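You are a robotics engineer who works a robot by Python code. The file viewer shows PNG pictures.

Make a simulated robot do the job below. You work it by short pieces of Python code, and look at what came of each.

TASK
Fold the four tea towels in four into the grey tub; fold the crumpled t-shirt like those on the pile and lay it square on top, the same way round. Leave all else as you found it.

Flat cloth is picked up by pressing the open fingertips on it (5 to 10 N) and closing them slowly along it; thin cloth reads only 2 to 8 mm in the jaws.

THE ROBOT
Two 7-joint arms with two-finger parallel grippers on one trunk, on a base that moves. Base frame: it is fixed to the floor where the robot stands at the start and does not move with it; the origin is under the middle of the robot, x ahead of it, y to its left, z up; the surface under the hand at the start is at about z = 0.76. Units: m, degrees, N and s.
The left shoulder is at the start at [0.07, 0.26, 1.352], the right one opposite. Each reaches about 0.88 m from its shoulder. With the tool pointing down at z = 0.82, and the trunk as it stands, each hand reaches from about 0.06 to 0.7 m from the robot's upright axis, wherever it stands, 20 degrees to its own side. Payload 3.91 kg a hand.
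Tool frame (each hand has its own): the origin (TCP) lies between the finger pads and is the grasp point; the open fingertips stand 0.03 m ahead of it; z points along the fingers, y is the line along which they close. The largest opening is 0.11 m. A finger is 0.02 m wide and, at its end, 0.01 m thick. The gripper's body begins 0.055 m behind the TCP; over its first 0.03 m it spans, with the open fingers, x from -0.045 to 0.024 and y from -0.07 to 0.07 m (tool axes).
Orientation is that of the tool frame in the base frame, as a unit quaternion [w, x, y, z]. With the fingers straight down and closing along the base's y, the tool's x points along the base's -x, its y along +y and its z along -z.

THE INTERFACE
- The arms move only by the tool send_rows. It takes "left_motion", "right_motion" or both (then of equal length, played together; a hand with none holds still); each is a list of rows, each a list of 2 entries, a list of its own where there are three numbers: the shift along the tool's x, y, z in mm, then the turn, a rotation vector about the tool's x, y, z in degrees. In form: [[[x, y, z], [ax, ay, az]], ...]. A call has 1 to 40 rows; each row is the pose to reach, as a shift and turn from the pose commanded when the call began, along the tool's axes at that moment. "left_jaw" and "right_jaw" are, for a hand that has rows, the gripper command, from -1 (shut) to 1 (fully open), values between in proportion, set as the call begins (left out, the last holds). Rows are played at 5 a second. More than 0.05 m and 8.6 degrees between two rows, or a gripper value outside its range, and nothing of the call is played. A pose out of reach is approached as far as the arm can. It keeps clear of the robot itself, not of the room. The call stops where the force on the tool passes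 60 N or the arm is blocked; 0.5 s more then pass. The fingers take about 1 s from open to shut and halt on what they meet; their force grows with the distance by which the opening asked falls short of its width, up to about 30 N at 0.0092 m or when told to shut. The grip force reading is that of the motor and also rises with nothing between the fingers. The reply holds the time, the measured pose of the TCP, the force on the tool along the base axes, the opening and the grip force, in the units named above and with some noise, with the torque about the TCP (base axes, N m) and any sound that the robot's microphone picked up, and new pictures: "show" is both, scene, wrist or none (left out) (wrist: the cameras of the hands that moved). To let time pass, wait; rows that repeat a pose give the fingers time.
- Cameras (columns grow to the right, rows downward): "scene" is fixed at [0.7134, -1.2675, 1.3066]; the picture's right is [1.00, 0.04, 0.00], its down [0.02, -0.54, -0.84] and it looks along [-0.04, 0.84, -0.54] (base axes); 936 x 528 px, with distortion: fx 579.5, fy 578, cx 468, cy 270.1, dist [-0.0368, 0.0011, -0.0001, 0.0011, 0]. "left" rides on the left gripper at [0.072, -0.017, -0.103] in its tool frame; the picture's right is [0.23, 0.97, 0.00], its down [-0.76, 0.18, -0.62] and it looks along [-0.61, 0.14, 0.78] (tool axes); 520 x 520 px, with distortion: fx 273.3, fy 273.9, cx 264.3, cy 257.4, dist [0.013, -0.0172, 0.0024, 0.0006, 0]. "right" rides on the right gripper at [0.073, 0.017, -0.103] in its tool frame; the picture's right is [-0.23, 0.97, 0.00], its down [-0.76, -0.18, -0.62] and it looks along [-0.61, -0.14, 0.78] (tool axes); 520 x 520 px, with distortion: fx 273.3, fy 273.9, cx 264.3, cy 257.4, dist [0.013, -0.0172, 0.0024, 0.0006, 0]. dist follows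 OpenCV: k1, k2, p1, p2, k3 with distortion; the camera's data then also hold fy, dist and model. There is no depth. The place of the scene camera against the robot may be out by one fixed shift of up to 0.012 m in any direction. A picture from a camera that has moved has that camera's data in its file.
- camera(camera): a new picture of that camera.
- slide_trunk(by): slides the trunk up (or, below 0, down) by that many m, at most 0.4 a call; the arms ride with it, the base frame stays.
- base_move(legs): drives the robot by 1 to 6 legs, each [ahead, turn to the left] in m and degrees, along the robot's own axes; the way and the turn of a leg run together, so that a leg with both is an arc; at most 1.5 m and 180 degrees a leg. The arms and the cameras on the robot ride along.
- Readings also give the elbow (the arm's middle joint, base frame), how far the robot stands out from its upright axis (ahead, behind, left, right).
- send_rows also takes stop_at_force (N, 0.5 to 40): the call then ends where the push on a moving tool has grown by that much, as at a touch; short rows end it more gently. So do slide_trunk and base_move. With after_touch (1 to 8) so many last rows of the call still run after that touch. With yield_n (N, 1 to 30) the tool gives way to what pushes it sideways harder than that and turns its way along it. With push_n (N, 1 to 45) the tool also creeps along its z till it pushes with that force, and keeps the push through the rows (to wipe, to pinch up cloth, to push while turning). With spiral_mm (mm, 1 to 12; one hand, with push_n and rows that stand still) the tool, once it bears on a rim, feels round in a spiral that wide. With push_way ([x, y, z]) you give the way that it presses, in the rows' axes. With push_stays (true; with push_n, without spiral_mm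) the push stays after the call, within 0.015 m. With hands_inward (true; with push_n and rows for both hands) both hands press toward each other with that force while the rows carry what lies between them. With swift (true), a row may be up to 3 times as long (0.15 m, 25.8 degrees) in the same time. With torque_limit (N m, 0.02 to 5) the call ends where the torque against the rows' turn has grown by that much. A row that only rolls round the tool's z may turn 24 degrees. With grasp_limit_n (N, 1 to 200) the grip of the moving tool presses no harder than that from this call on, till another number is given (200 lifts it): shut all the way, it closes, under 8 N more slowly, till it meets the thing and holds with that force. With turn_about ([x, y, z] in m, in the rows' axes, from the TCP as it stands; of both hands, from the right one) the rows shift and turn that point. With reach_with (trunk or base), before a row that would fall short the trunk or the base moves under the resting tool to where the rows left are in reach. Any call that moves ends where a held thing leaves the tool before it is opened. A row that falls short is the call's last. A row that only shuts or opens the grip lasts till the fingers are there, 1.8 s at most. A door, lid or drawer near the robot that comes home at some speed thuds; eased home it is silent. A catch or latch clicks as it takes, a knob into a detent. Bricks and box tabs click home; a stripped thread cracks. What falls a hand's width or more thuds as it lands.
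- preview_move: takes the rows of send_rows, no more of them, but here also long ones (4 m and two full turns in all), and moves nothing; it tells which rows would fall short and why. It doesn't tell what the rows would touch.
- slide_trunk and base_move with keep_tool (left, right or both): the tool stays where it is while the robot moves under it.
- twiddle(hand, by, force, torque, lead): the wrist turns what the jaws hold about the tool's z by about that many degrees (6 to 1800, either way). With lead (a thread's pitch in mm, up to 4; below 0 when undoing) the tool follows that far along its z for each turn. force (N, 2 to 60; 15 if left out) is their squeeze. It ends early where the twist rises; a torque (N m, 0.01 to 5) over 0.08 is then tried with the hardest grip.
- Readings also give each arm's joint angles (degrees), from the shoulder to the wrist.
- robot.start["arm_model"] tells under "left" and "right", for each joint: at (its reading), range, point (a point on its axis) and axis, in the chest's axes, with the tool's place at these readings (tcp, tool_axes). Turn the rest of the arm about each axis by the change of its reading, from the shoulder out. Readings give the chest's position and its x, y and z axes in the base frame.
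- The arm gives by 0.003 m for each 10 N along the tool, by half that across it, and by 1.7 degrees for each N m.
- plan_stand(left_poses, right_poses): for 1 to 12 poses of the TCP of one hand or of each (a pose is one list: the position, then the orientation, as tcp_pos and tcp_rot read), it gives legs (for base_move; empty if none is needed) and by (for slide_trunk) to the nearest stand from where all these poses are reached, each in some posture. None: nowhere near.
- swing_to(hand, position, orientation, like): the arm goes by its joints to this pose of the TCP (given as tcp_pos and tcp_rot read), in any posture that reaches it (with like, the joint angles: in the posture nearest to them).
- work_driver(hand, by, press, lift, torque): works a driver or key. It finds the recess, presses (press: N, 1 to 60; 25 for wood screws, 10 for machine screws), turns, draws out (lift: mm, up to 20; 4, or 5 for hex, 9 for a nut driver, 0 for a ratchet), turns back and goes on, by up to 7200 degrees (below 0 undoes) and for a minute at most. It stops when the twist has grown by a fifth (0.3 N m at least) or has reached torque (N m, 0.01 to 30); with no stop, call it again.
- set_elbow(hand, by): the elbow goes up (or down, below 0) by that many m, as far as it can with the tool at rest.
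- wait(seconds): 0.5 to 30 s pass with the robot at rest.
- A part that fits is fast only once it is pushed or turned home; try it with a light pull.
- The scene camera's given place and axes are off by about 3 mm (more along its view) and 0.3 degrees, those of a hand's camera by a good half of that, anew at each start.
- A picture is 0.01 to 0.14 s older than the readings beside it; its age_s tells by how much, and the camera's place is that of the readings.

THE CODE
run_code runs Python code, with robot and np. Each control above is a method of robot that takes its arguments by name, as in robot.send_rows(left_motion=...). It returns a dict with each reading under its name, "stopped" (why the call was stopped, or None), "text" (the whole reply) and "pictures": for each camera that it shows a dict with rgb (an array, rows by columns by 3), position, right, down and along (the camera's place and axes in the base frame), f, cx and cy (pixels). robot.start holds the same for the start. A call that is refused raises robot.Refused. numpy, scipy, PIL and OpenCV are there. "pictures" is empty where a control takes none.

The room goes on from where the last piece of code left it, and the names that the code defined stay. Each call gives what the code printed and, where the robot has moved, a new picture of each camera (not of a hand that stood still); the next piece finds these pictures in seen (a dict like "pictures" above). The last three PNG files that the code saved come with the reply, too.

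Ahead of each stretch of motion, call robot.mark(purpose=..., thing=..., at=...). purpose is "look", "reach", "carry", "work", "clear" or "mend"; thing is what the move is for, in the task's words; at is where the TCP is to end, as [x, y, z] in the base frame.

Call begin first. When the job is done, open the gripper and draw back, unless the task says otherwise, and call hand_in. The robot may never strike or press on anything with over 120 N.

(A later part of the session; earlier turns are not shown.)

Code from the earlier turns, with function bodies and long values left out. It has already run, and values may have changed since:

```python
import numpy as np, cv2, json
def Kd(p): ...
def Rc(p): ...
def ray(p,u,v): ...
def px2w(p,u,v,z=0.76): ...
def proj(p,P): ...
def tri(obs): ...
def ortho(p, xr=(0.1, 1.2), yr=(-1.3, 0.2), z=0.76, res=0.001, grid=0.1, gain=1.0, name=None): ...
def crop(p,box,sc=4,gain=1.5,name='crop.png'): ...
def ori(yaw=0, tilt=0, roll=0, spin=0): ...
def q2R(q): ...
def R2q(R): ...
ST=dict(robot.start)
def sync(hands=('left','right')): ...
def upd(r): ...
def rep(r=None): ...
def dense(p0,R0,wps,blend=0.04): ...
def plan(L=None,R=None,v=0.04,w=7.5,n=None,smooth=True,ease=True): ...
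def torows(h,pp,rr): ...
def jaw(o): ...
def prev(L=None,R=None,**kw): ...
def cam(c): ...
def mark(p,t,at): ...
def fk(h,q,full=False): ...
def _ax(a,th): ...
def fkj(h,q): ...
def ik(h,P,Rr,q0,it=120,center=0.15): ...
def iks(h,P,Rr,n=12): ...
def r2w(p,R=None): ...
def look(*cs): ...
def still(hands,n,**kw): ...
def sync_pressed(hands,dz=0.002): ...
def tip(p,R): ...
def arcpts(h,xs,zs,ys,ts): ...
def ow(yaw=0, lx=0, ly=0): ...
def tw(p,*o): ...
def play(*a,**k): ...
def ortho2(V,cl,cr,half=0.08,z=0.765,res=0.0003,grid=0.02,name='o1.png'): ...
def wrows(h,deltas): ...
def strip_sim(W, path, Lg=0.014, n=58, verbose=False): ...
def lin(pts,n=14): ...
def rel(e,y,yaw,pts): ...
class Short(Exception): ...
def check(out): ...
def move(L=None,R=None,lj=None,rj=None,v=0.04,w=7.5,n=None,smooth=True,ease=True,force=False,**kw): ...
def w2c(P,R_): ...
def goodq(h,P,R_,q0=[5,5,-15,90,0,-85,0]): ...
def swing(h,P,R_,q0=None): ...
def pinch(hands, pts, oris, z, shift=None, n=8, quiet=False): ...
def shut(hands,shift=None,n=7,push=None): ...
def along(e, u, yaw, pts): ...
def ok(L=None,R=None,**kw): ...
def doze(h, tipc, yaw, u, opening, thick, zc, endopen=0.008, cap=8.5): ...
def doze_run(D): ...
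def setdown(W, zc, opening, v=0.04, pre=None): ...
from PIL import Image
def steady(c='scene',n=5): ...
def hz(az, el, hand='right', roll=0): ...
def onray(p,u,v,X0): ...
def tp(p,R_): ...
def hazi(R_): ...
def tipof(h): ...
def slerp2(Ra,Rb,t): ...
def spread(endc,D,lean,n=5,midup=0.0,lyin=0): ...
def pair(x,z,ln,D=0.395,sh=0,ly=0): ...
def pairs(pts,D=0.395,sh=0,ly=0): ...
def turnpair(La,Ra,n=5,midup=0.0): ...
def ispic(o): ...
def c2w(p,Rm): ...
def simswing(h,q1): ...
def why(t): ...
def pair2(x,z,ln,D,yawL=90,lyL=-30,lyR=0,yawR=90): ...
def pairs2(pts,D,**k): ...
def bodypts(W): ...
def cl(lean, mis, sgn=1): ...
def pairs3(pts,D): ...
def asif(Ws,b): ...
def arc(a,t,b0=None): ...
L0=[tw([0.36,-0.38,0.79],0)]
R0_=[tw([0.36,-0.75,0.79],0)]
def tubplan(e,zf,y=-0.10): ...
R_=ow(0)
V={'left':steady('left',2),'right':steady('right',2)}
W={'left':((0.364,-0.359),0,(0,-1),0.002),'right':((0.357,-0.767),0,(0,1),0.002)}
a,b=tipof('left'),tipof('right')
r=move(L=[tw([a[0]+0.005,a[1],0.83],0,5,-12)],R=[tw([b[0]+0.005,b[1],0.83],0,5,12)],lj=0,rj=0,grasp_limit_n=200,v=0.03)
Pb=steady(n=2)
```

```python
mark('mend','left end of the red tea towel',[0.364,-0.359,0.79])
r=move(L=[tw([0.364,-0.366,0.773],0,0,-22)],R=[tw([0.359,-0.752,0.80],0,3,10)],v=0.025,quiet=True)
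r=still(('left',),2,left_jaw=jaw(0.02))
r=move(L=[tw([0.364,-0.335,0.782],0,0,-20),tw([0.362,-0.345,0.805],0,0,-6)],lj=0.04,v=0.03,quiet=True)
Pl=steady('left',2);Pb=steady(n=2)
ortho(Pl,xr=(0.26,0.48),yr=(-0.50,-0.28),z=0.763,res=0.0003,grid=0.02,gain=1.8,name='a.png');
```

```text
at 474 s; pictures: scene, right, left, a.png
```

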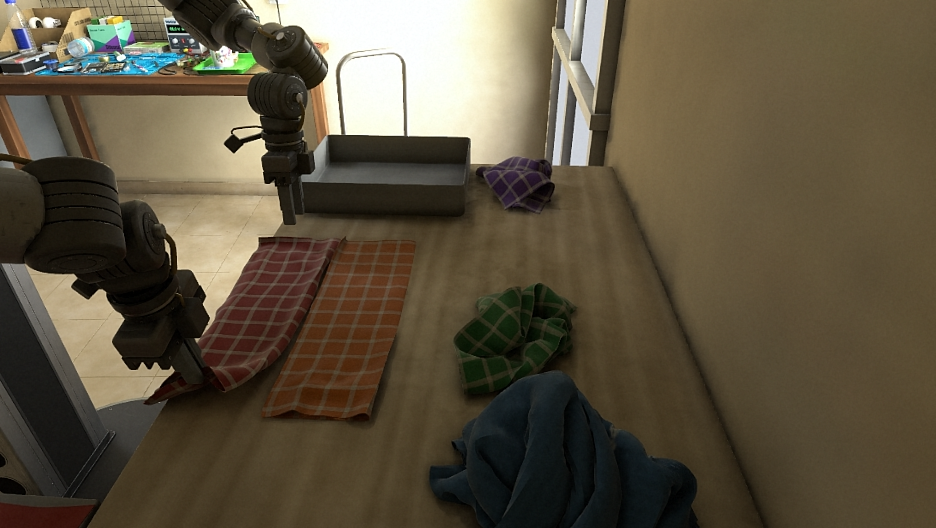

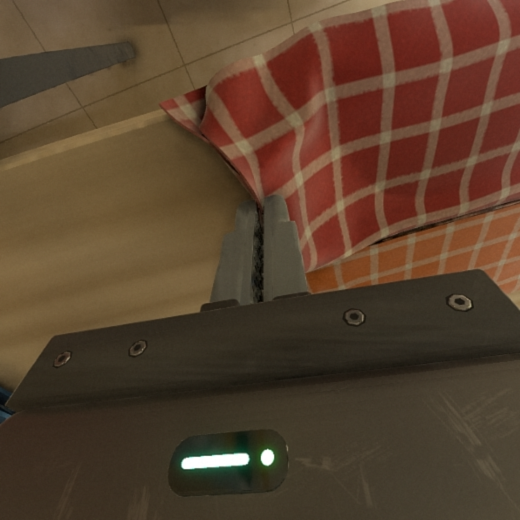

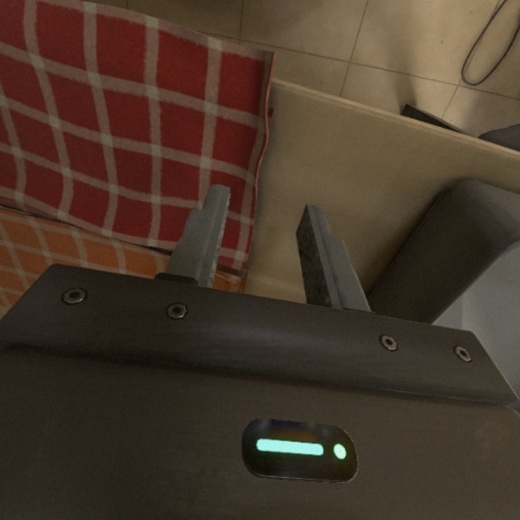

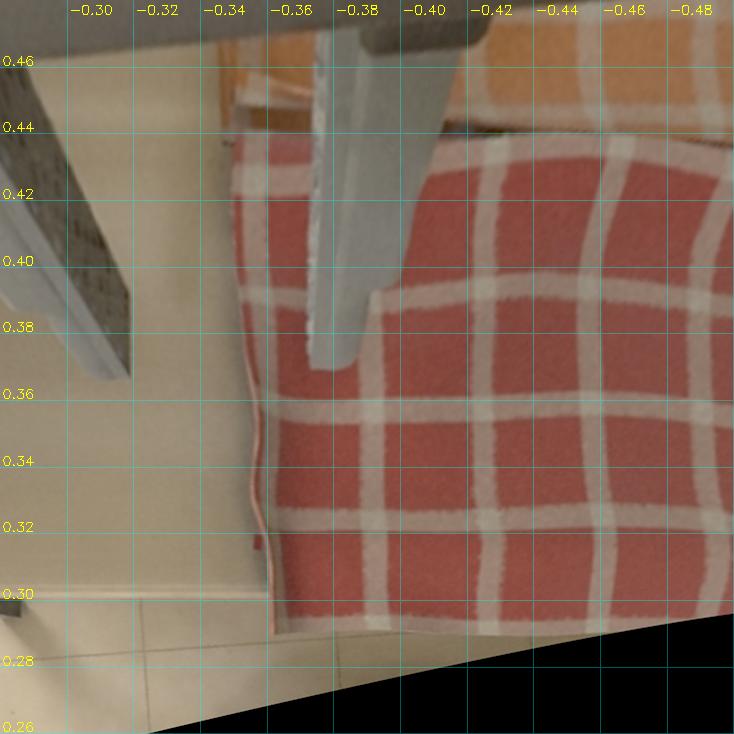

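```python
W={'left':((0.370,-0.369),0,(0,-1),0.0036)}
mark('mend','left end of the red tea towel',[0.37,-0.369,0.79])
def setdown(W,zc,opening,v=0.04,pre=None,high=0.012):
    P={}
    for h,(c,yaw,u,th) in W.items():
        l=np.degrees(np.arctan(th/(opening+0.01)));R_=ow(yaw,l*u[0],l*u[1]);P[h]=(tip([c[0],c[1],0],R_),R_)
    zc_=zc if isinstance(zc,dict) else {h:zc for h in W}
    A={h:(pre.get(h,[]) if pre else [])+[([p[0],p[1],zc_[h]+high+0.004],R_)] for h,(p,R_) in P.items()}
    move(L=A.get('left'),R=A.get('right'),lj=opening,rj=opening,v=v,quiet=True)
    f0={h:(np.array(ST[h+'_contact_force']),np.array(ST[h+'_wrist_torque'])) for h in W}
    A={h:[([p[0],p[1],zc_[h]+0.004],R_),([p[0],p[1],zc_[h]],R_)] for h,(p,R_) in P.items()}
    r=move(L=A.get('left'),R=A.get('right'),v=0.008,hold=1,quiet=True,force=True);out={}
    for h,(c,yaw,u,th) in W.items():
        f=np.array(r[h+'_contact_force'])-f0[h][0];t=np.array(r[h+'_wrist_torque'])-f0[h][1]
        rx=(-0.03*f[0]-t[1])/max(f[2],.5);ry=(t[0]-0.03*f[1])/max(f[2],.5);out[h]=(f[2],rx*u[0]+ry*u[1])
        zz=q2R(r[h+'_tcp_rot']).apply([0,0,1])
        print('  down',h,'z',r[h+'_tcp_pos'][2],'Fz %.1f'%f[2],'centre of pressure toward inner finger %.3f'%out[h][1],'lean %.1f'%np.degrees(zz[0]*u[0]+zz[1]*u[1]))
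    return out
o=setdown(W,0.7862,0.04)
```

```text
!! left off [-0.0028 -0.0014  0.0055] 0.4
  down left z 0.7917 Fz 12.0 centre of pressure toward inner finger -0.031 lean 3.8
at 476 s; pictures: scene, left
```

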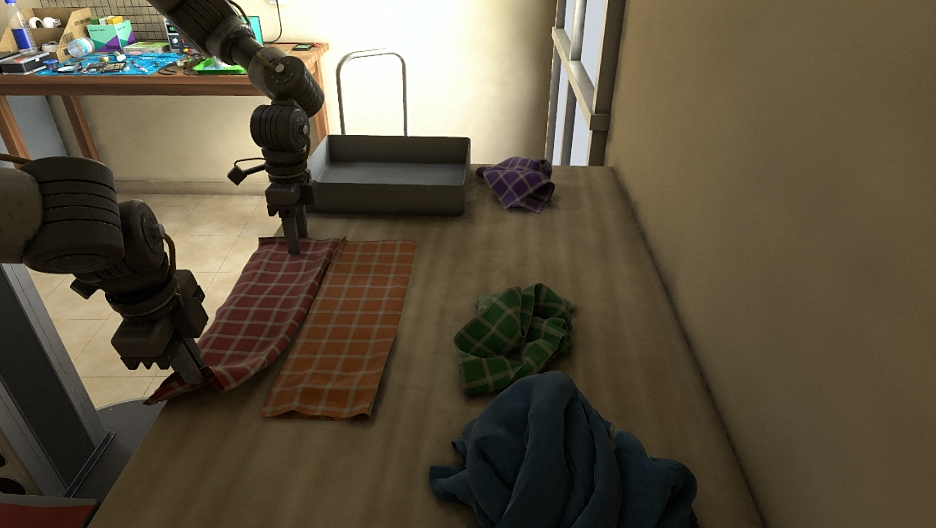

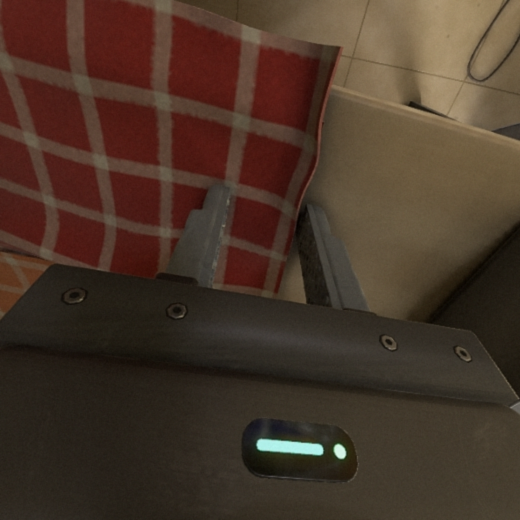

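```python
r=doze_run({'left':doze('left',(0.370,-0.369),0,(0,-1),0.04,0.0031,0.7866,0.005)})
a,b=tipof('left'),tipof('right');print(a,b)
r=move(L=[tw([a[0]+0.005,a[1],0.84],0,5,-12)],R=[tw([b[0]+0.008,b[1],0.84],0,5,12)],lj=0,rj=0,grasp_limit_n=200,v=0.03)
Pb=steady(n=2);crop(Pb,(130,190,350,430),4,2.0,'a.png');
```

```text
shut {'left': (0.0087, 26.3, 33.0)}
[ 0.37       -0.3865      0.75692952] [ 0.359 -0.752  0.8  ]
t 481.9 stopped None base [-0.0934, -0.508, -0.3] chest z 1.4213
  left [ 0.3723 -0.3793  0.8658] z [ 0.09 -0.2  -0.97] F [0.2, 0.2, -0.2] open 0.0027 g 13.2 q [31.7, 19.4, -49.2, 80.3, -72.1, -47.2, 116.5] el [0.188, -0.143, 1.122]
  right [ 0.3622 -0.7585  0.8707] z [ 0.09  0.2  -0.98] F [0.3, 0.8, -0.2] open 0.0029 g 11.2 q [32.2, 36.6, -53.4, 87.0, -67.8, -34.2, 113.9] el [0.165, -0.972, 1.162]
at 482 s; pictures: scene, right, left, a.png
```

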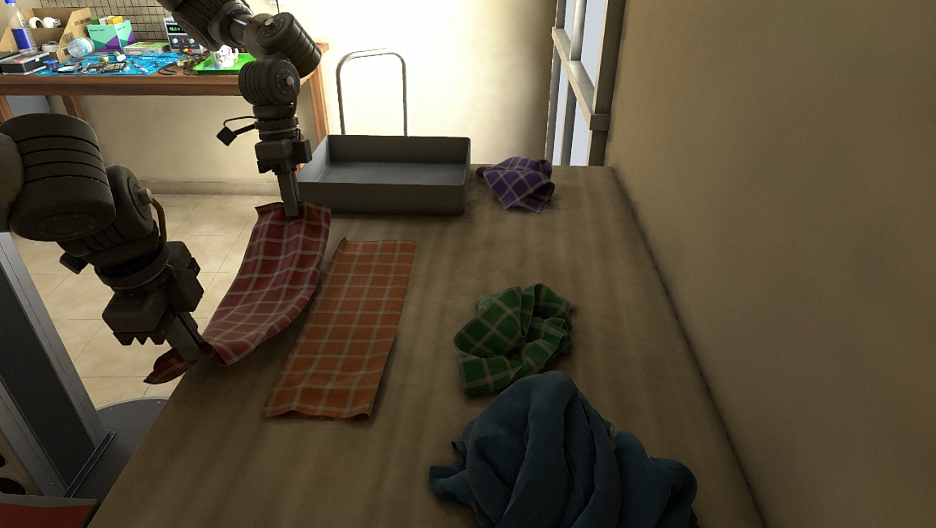

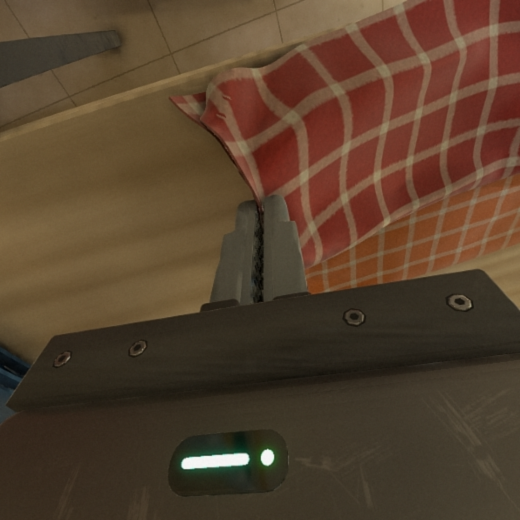

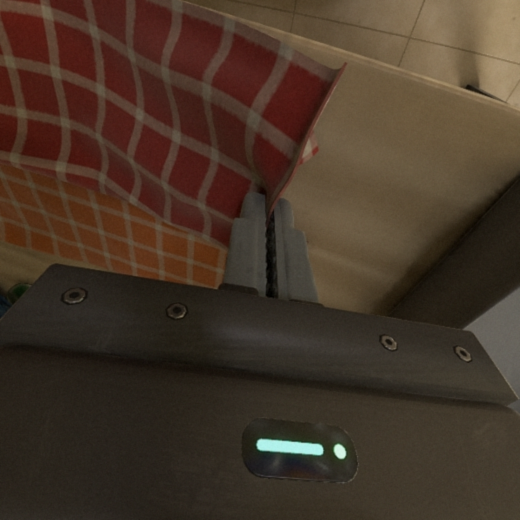

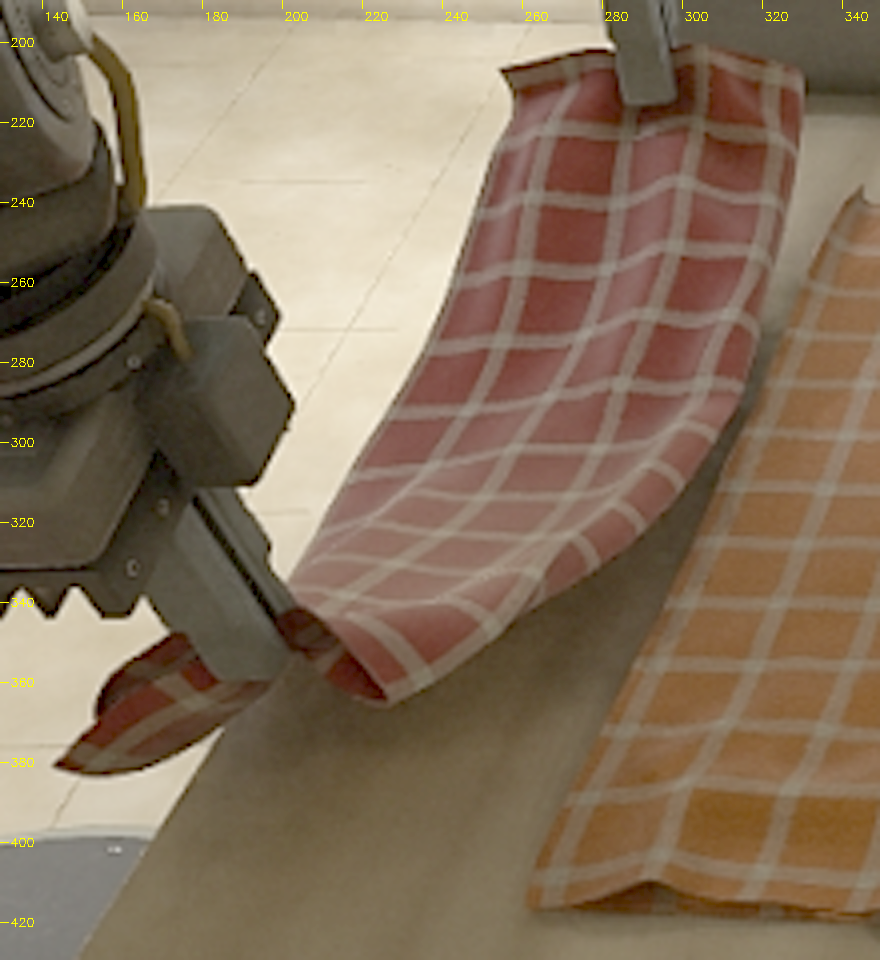

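```python
def tubplan(e,zf,y=-0.10):
    L=[tw([e-0.025,y,0.94],90,20,10),tw([e+0.012,y,zf+0.045],90,20),tw([e+0.018,y,zf+0.011],90,20)]
    R=[tw([e+0.335,y,0.99],90,12,10),tw([e+0.32,y,0.975],90,10,8),tw([e+0.28,y,zf+0.20],90,8,5)]
    L2=[tw([e-0.005,y,zf+0.035],90,20),tw([e-0.025,y+0.02,zf+0.105],85,18,10),tw([e-0.17,y+0.09,zf+0.13],75,10,20)]
    R2=[tw([e+0.25,y,zf+0.17],90,12),tw([e+0.16,y,zf+0.14],90,18),tw([e+0.09,y,zf+0.08],90,21),tw([e+0.023,y,zf+0.018],90,21)]
    return L,R,L2,R2
b=arc(0.14,47);L,R,L2,R2=tubplan(0.42,0.7635)
Lc,Rc_=asif(L[:1],b)[0],asif(R[:1],b)[0];print(Lc[0],Rc_[0])
Lw,Rw=turnpair(Lc,Rc_,n=4,midup=0.04)
print(why(ok(L=Lw+asif(L[1:]+L2+L2[-1:]*4,b),R=Rw+asif(R[1:]+R[-1:]*3+R2,b))[1]))
```

```text
[ 0.40285247 -0.52802742  0.96774422] [ 0.65105239 -0.7942879   1.01889199]
left hand would fall short: row 7, 8, 9 (row 7: joint 5, 7 at its end (1 is at the shoulder)
at 482 s; pictures: scene
```

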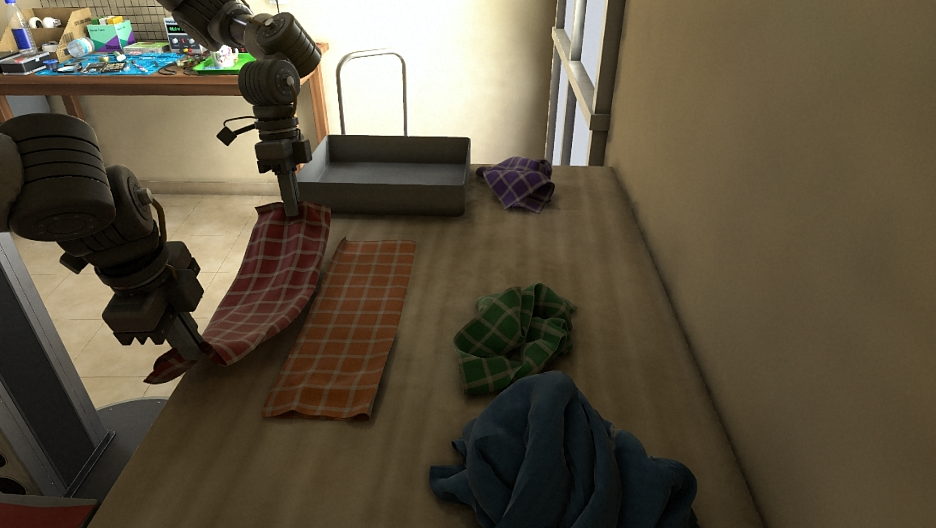

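```python
for a,t in ((0.14,47),(0.15,52),(0.16,56)):
  for z0,lx,ly in ((0.94,20,10),(0.93,25,20),(0.92,30,25),(0.92,15,25)):
    b=arc(a,t);L,R,L2,R2=tubplan(0.42,0.7635);L[0]=tw([0.395,-0.10,z0],90,lx,ly)
    Lw,Rw=turnpair(asif(L[:1],b)[0],asif(R[:1],b)[0],n=4,midup=0.02)
    print(a,t,z0,lx,ly,why(ok(L=Lw+asif(L[1:]+L2+L2[-1:]*4,b),R=Rw+asif(R[1:]+R[-1:]*3+R2,b))[1]))
```

```text
0.14 47 0.94 20 10 every row is in reach
0.14 47 0.93 25 20 every row is in reach
0.14 47 0.92 30 25 every row is in reach
0.14 47 0.92 15 25 every row is in reach
0.15 52 0.94 20 10 every row is in reach
0.15 52 0.93 25 20 every row is in reach
0.15 52 0.92 30 25 every row is in reach
0.15 52 0.92 15 25 every row is in reach
0.16 56 0.94 20 10 left hand would fall short: row 14 (row 14: the arm would meet the robot's body
0.16 56 0.93 25 20 left hand would fall short: row 13 (row 13: the arm would meet the robot's body
0.16 56 0.92 30 25 left hand would fall short: row 14 (row 14: the arm would meet the robot's body
0.16 56 0.92 15 25 left hand would fall short: row 14 (row 14: the arm would meet the robot's body
at 482 s; pictures: scene
```

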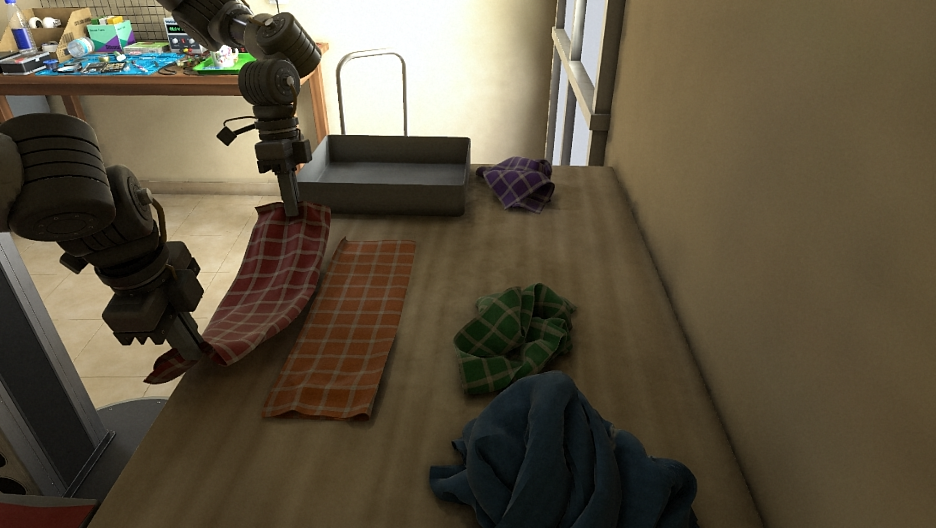

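```python
b=arc(0.145,49);L,R,L2,R2=tubplan(0.42,0.7635);L[0]=tw([0.395,-0.10,0.935],90,22,12)
Lw,Rw=turnpair(asif(L[:1],b)[0],asif(R[:1],b)[0],n=4,midup=0.015)
for W_ in (Lw,Rw): W_[0]=(W_[0][0]+[-0.01,0,0.012],W_[0][1])
mark('carry','red tea towel to the tub',L[0][0])
r=move(L=Lw,R=Rw,v=0.035,quiet=True)
r=upd(robot.base_move(legs=[[0.145,49]]));sync();rep(r);print(b,tipof('left'),tipof('right'))
Pb=steady(n=2);V=look('left','right');crop(Pb,(280,40,560,240),4,2.0,'a.png');
```

```text
t 488.4 stopped None base [0.0377, -0.4485, 48.7] chest z 1.4215
  left [ 0.3855 -0.1072  0.9577] z [ 0.37  0.21 -0.9 ] F [0.3, 0.4, 0.2] open 0.0027 g 13.6 q [31.0, -0.3, -48.8, 86.3, -64.1, -78.2, 155.8] el [0.046, -0.082, 1.108]
  right [ 0.75   -0.1108  1.0209] z [ 0.21  0.17 -0.96] F [-0.3, 0.4, -0.1] open 0.0029 g 10.9 q [74.2, 17.9, -80.8, 31.7, -63.7, -16.5, 56.6] el [0.58, -0.357, 1.326]
[np.float64(0.03486363475278549), np.float64(-0.45035603693288273), 48.7] [ 0.39669703 -0.10102183  0.93056226] [ 0.7563479  -0.10563673  0.99203748]
at 488 s; pictures: scene, right, left, a.png
```

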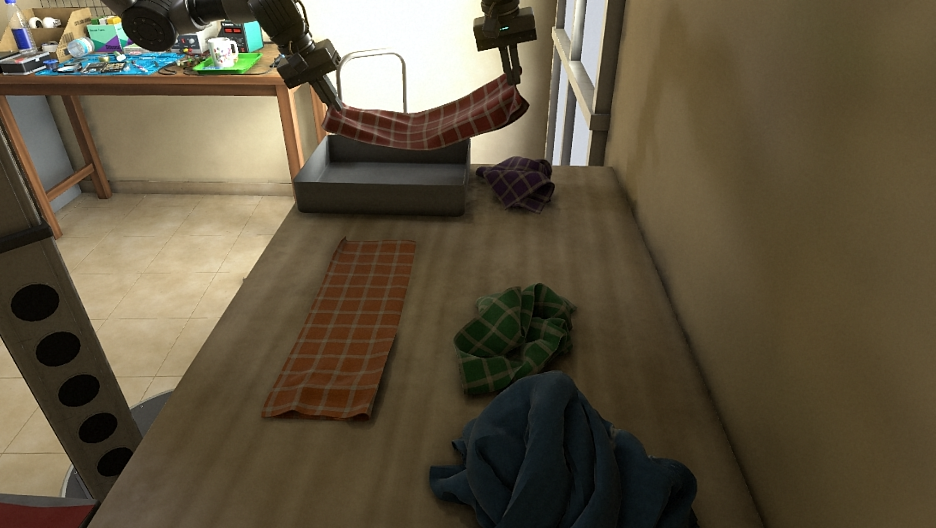

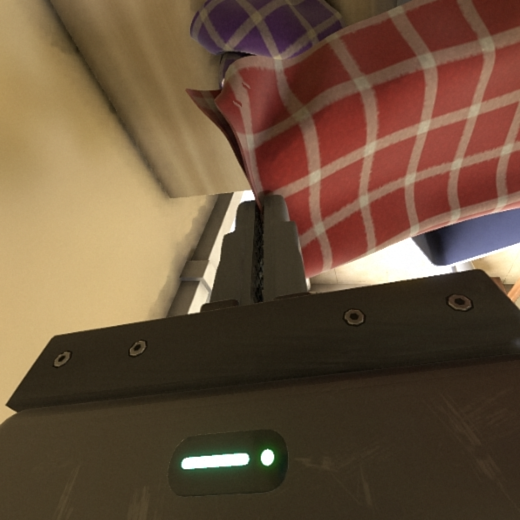

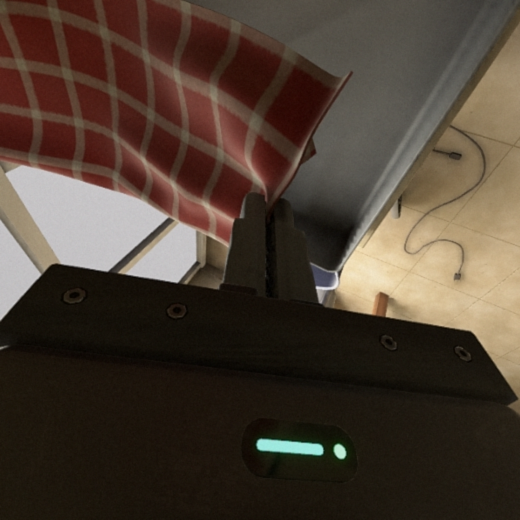

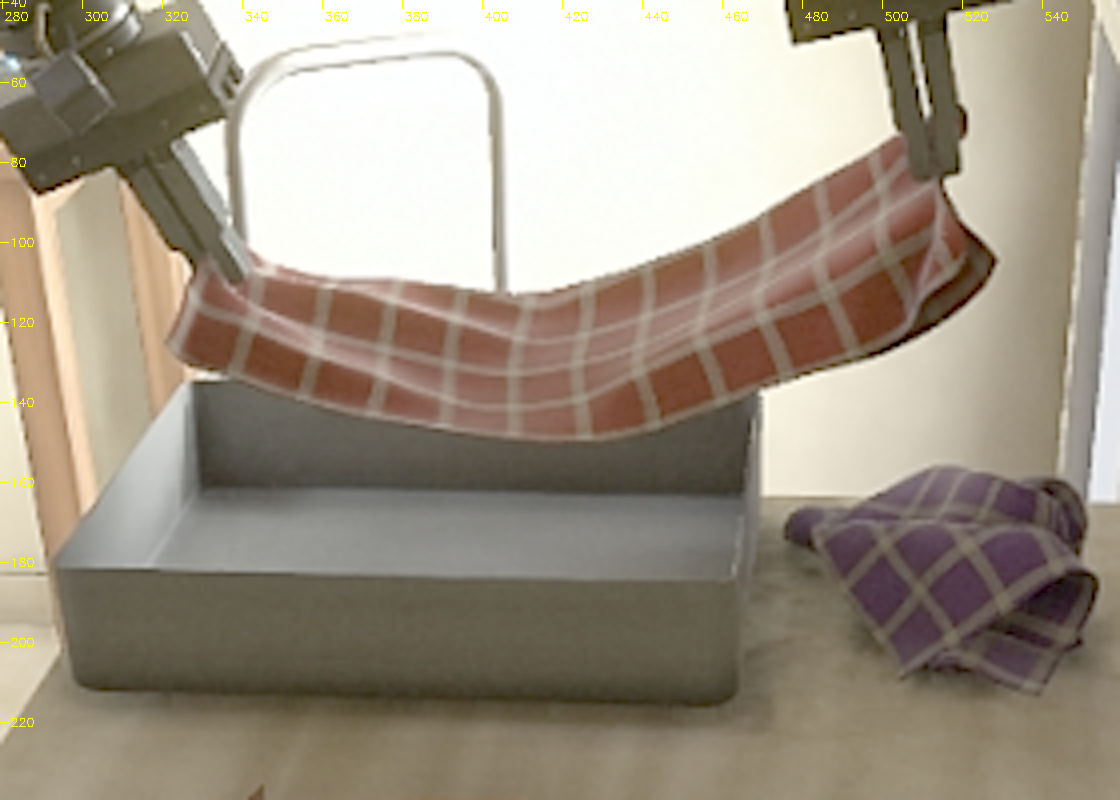

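```python
ortho(V['left'],xr=(0.28,0.45),yr=(-0.25,0.06),z=0.829,res=0.0004,grid=0.02,gain=1.8,name='a.png')
print([px2w(Pb,u,v,0.829).round(3) for u,v in ((294,182),(463.5,185),(327,134.5),(470,137))])
L,R,L2,R2=tubplan(0.42,0.7635)
print(bodypts(L[-1]).round(3)[[0,2,4,6]])
mark('carry','red tea towel into the tub',L[-1][0])
r=move(L=L[1:],R=R[1:],v=0.025)
Pb=steady(n=2);V=look('left','right');crop(Pb,(280,40,560,240),4,2.0,'b.png');
```

```text
[array([ 0.321, -0.223,  0.829]), array([ 0.659, -0.224,  0.829]), array([0.318, 0.051, 0.829]), array([0.661, 0.046, 0.829])]
[[ 0.475 -0.055  0.878]
 [ 0.343 -0.055  0.83 ]
 [ 0.475 -0.124  0.878]
 [ 0.343 -0.124  0.83 ]]
t 490.6 stopped None base [0.0377, -0.4485, 48.7] chest z 1.4218
  left [ 0.4285 -0.101   0.8032] z [ 0.35  0.   -0.94] F [-0.2, 0.5, 0.6] open 0.0027 g 13.0 q [37.4, -7.7, -62.4, 39.5, -31.6, -38.6, 130.6] el [0.103, -0.098, 1.136]
  right [ 0.6961 -0.1037  0.994 ] z [ 0.14  0.09 -0.99] F [-0.1, 0.4, -0.3] open 0.0029 g 11.4 q [72.4, 12.4, -80.4, 28.4, -68.3, -17.7, 59.6] el [0.555, -0.331, 1.313]
at 491 s; pictures: scene, right, left, a.png, b.png
```

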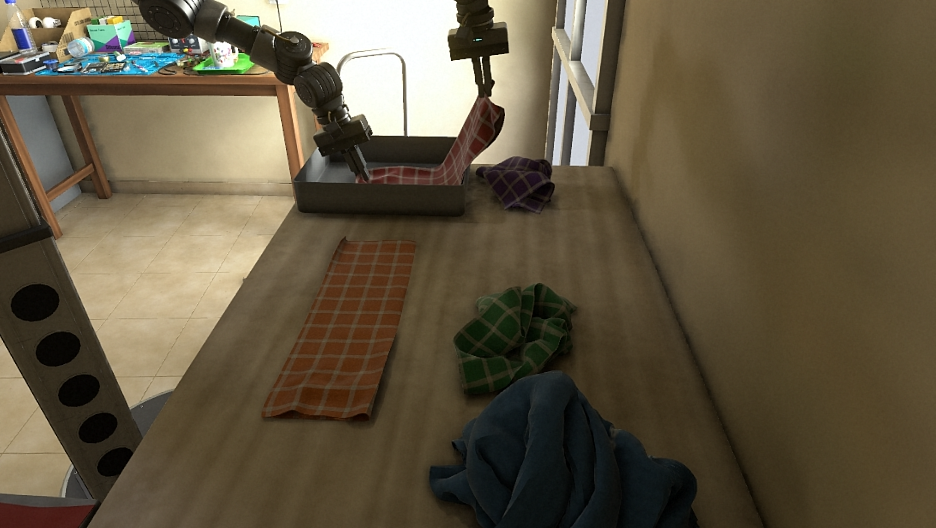

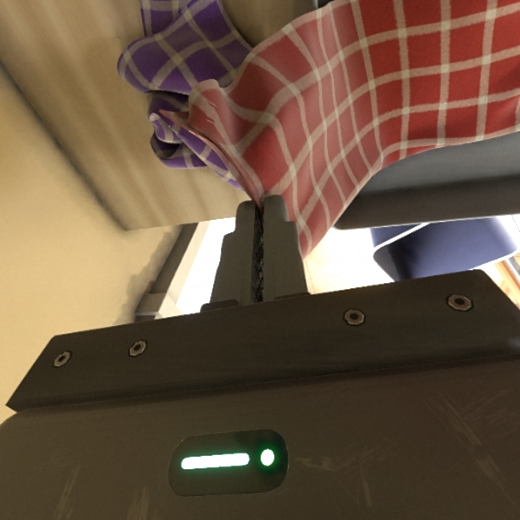

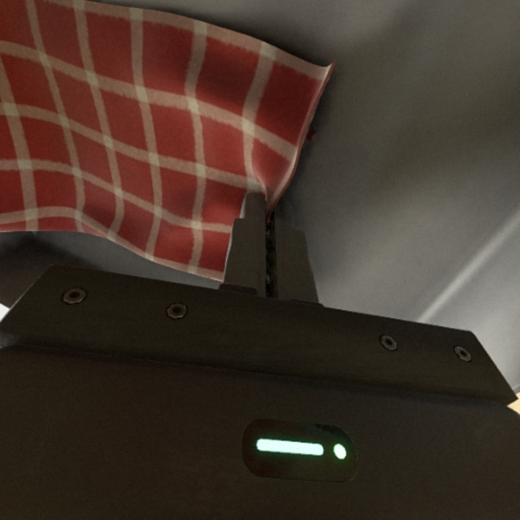

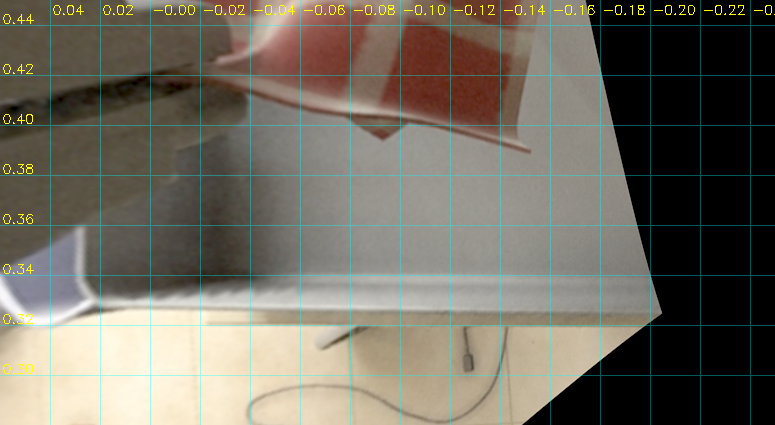

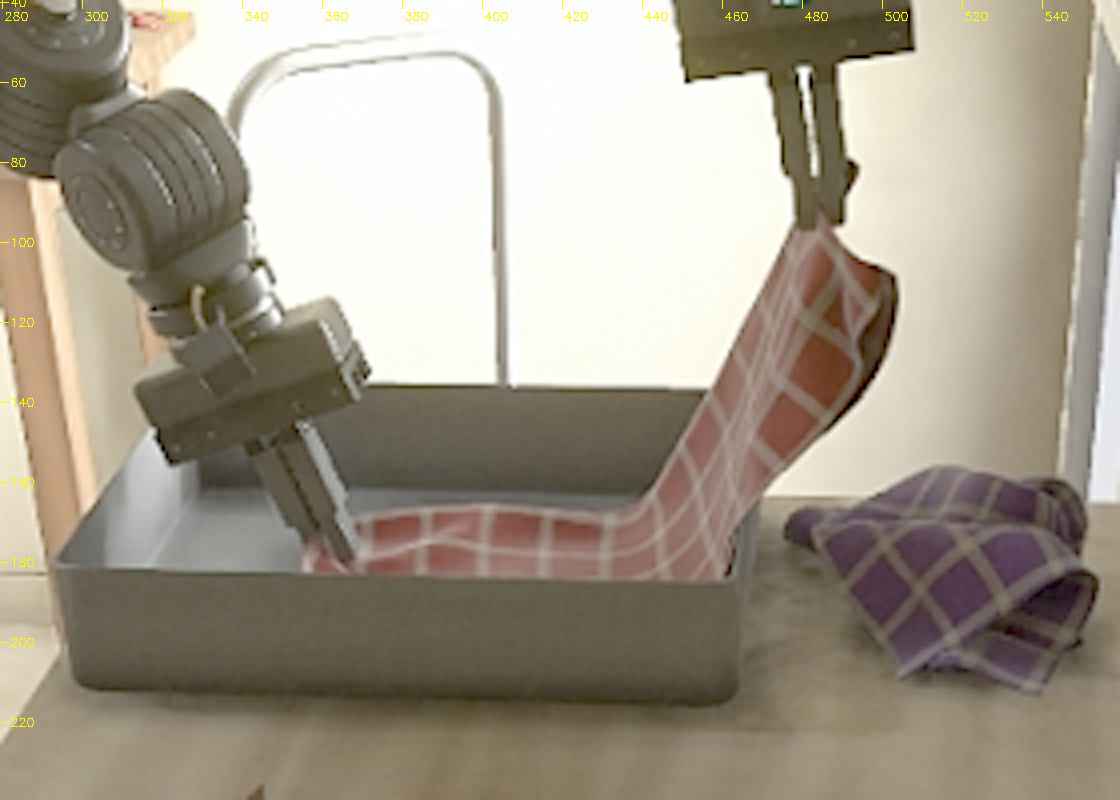

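```python
mark('clear','red tea towel',L2[-1][0])
r=still(('left',),2,left_jaw=jaw(0.016))
r=move(L=L2,v=0.04,quiet=True)
mark('work','red tea towel, second fold',R2[-1][0])
r=move(R=R2[:3],v=0.025)
Pb=steady(n=2);Pr=steady('right',2);crop(Pb,(280,60,520,230),4,2.0,'b.png')
ortho(Pr,xr=(0.34,0.66),yr=(-0.23,0.03),z=0.766,res=0.0004,grid=0.02,gain=1.6,name='a.png');
```

```text
t 496.6 stopped None base [0.0377, -0.4485, 48.7] chest z 1.4216
  left [ 0.2447 -0.0209  0.9214] z [ 0.17  0.34 -0.92] F [-0.2, 0.0, -0.2] open 0.0158 g 0.1 q [14.3, 7.0, -27.2, 98.2, -67.7, -92.2, 120.8] el [-0.057, -0.114, 1.063]
  right [ 0.4998 -0.1003  0.8721] z [ 0.36  0.   -0.93] F [0.1, 0.5, 0.1] open 0.0029 g 10.8 q [56.2, 1.8, -86.4, 48.3, -66.8, -46.9, 88.8] el [0.473, -0.317, 1.213]
at 497 s; pictures: scene, right, left, b.png, a.png
```

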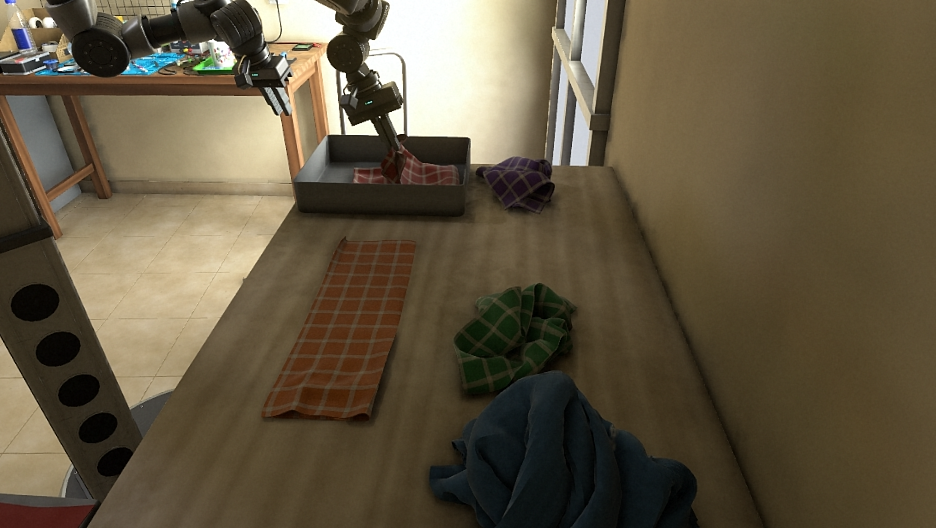

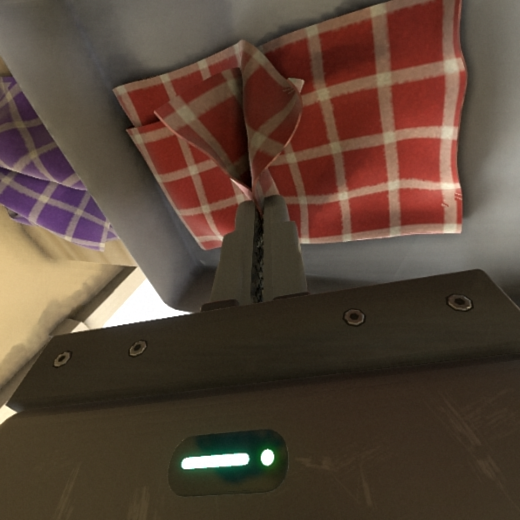

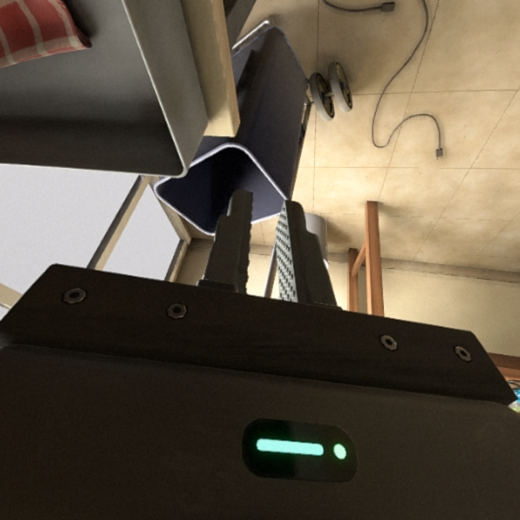

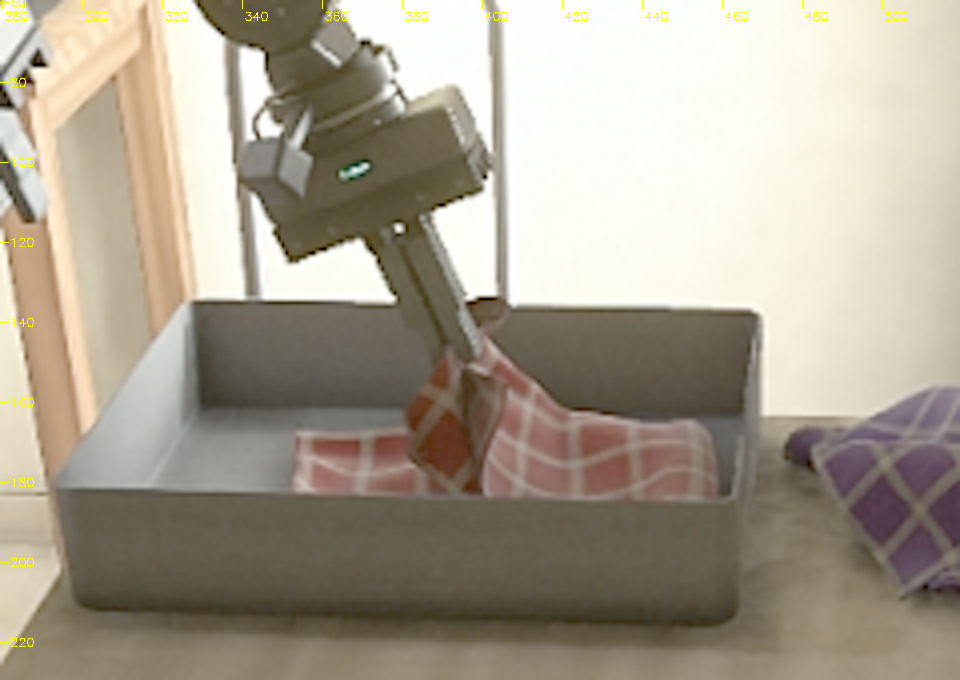

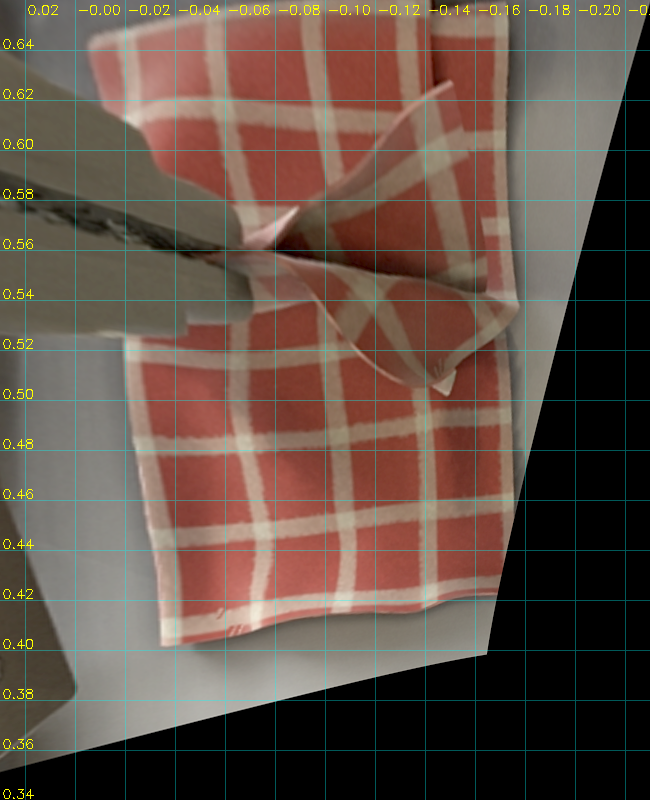

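```python
zf=0.7635
for ln in (48,42,36,30):
    Rw=[tw([0.49,-0.101,zf+0.075],90,ln),tw([0.46,-0.102,zf+0.05],90,(ln+24)/2),tw([0.435,-0.102,zf+0.021],90,22)]
    o,t=ok(R=Rw);print(ln,why(t),[bodypts(w)[2].round(3) for w in Rw])
    if o: break
r=move(R=Rw,v=0.02)
Pb=steady(n=2);Pr=steady('right',2);crop(Pb,(280,60,520,230),4,2.0,'b.png')
ortho(Pr,xr=(0.34,0.66),yr=(-0.23,0.03),z=0.768,res=0.0004,grid=0.02,gain=1.6,name='a.png');
```

```text
48 every row is in reach [array([ 0.38 , -0.056,  0.843]), array([ 0.353, -0.057,  0.841]), array([ 0.338, -0.057,  0.837])]
t 499.0 stopped None base [0.0377, -0.4485, 48.7] chest z 1.4221
  left [ 0.2446 -0.0207  0.9214] z [ 0.17  0.34 -0.92] F [-0.2, -0.1, 0.0] open 0.0158 g 0.0 q [14.4, 7.1, -27.5, 98.2, -67.6, -92.1, 121.0] el [-0.058, -0.113, 1.064]
  right [ 0.4243 -0.1022  0.812 ] z [ 0.37 -0.   -0.93] F [0.4, 0.3, 0.3] open 0.0029 g 11.3 q [49.7, -7.4, -92.4, 38.3, -57.3, -47.8, 87.4] el [0.405, -0.303, 1.181]
at 499 s; pictures: scene, right, b.png, a.png
```

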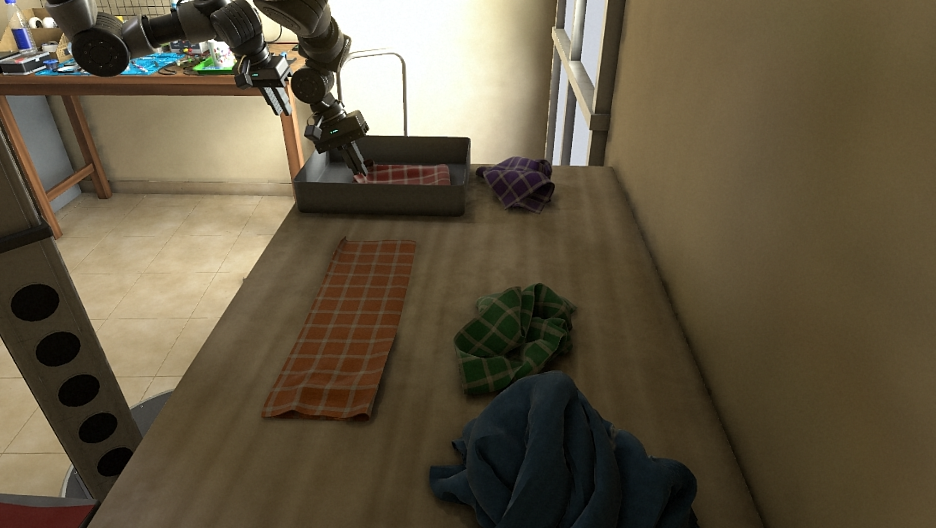

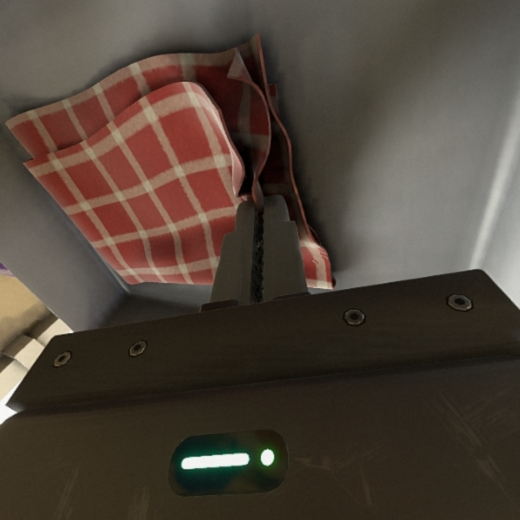

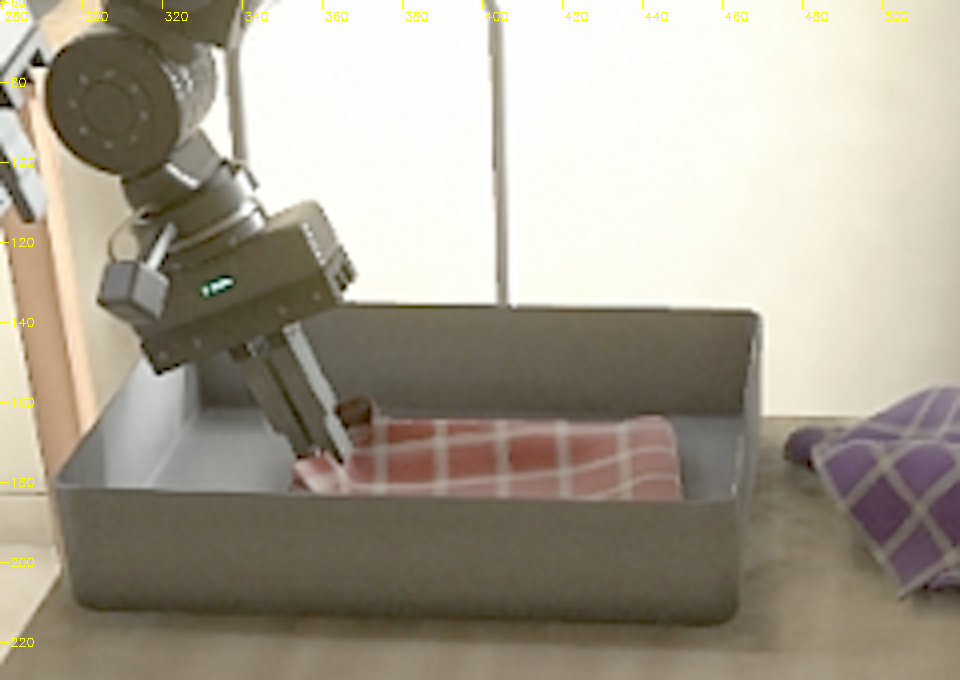

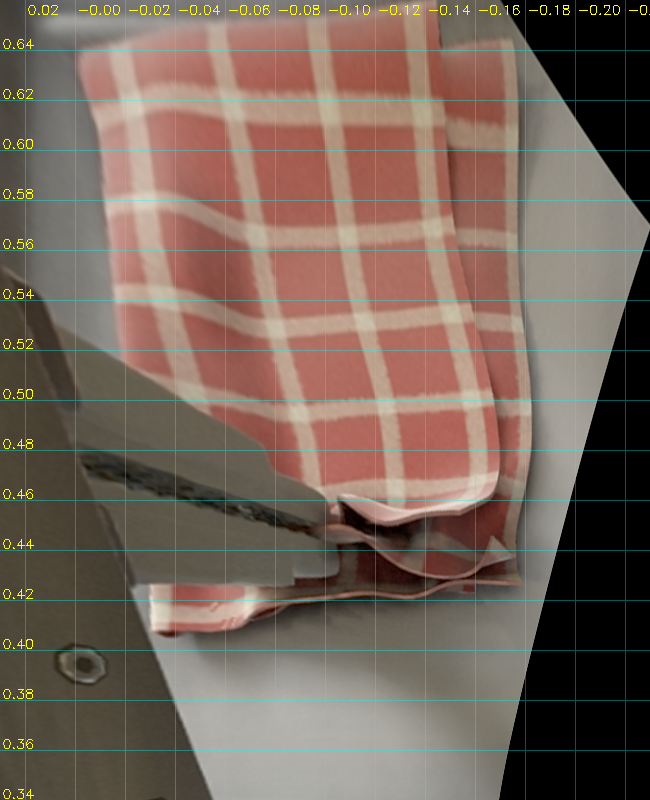

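```python
mark('clear','red tea towel',[0.40,-0.13,0.92])
r=still(('right',),2,right_jaw=jaw(0.018))
Rw=[tw([0.415,-0.106,zf+0.017],90,12),tw([0.392,-0.11,zf+0.017],90,3),tw([0.40,-0.12,zf+0.07],90,5),tw([0.46,-0.15,zf+0.13],90,10,8)]
print([bodypts(w)[2].round(3) for w in Rw],why(ok(R=Rw)[1]))
r=move(R=Rw,v=0.025)
Pb=steady(n=2);Pr=steady('right',2);crop(Pb,(280,60,520,230),4,2.0,'b.png')
ortho(Pr,xr=(0.34,0.68),yr=(-0.23,0.03),z=0.768,res=0.0004,grid=0.02,gain=1.6,name='a.png');
```

```text
[array([ 0.329, -0.061,  0.849]), array([ 0.318, -0.065,  0.862]), array([ 0.323, -0.075,  0.912]), array([ 0.376, -0.116,  0.971])] every row is in reach
t 502.5 stopped None base [0.0377, -0.4485, 48.7] chest z 1.4212
  left [ 0.245  -0.0211  0.9216] z [ 0.17  0.34 -0.92] F [-0.3, -0.1, 0.1] open 0.0158 g 0.0 q [14.2, 6.8, -26.9, 98.3, -67.8, -92.4, 120.6] el [-0.057, -0.115, 1.062]
  right [ 0.4551 -0.1551  0.9235] z [ 0.18  0.14 -0.97] F [-0.1, 0.2, 0.0] open 0.0179 g 0.0 q [60.6, 16.4, -91.8, 86.1, -73.5, -39.9, 113.7] el [0.55, -0.376, 1.238]
at 503 s; pictures: scene, right, b.png, a.png
```

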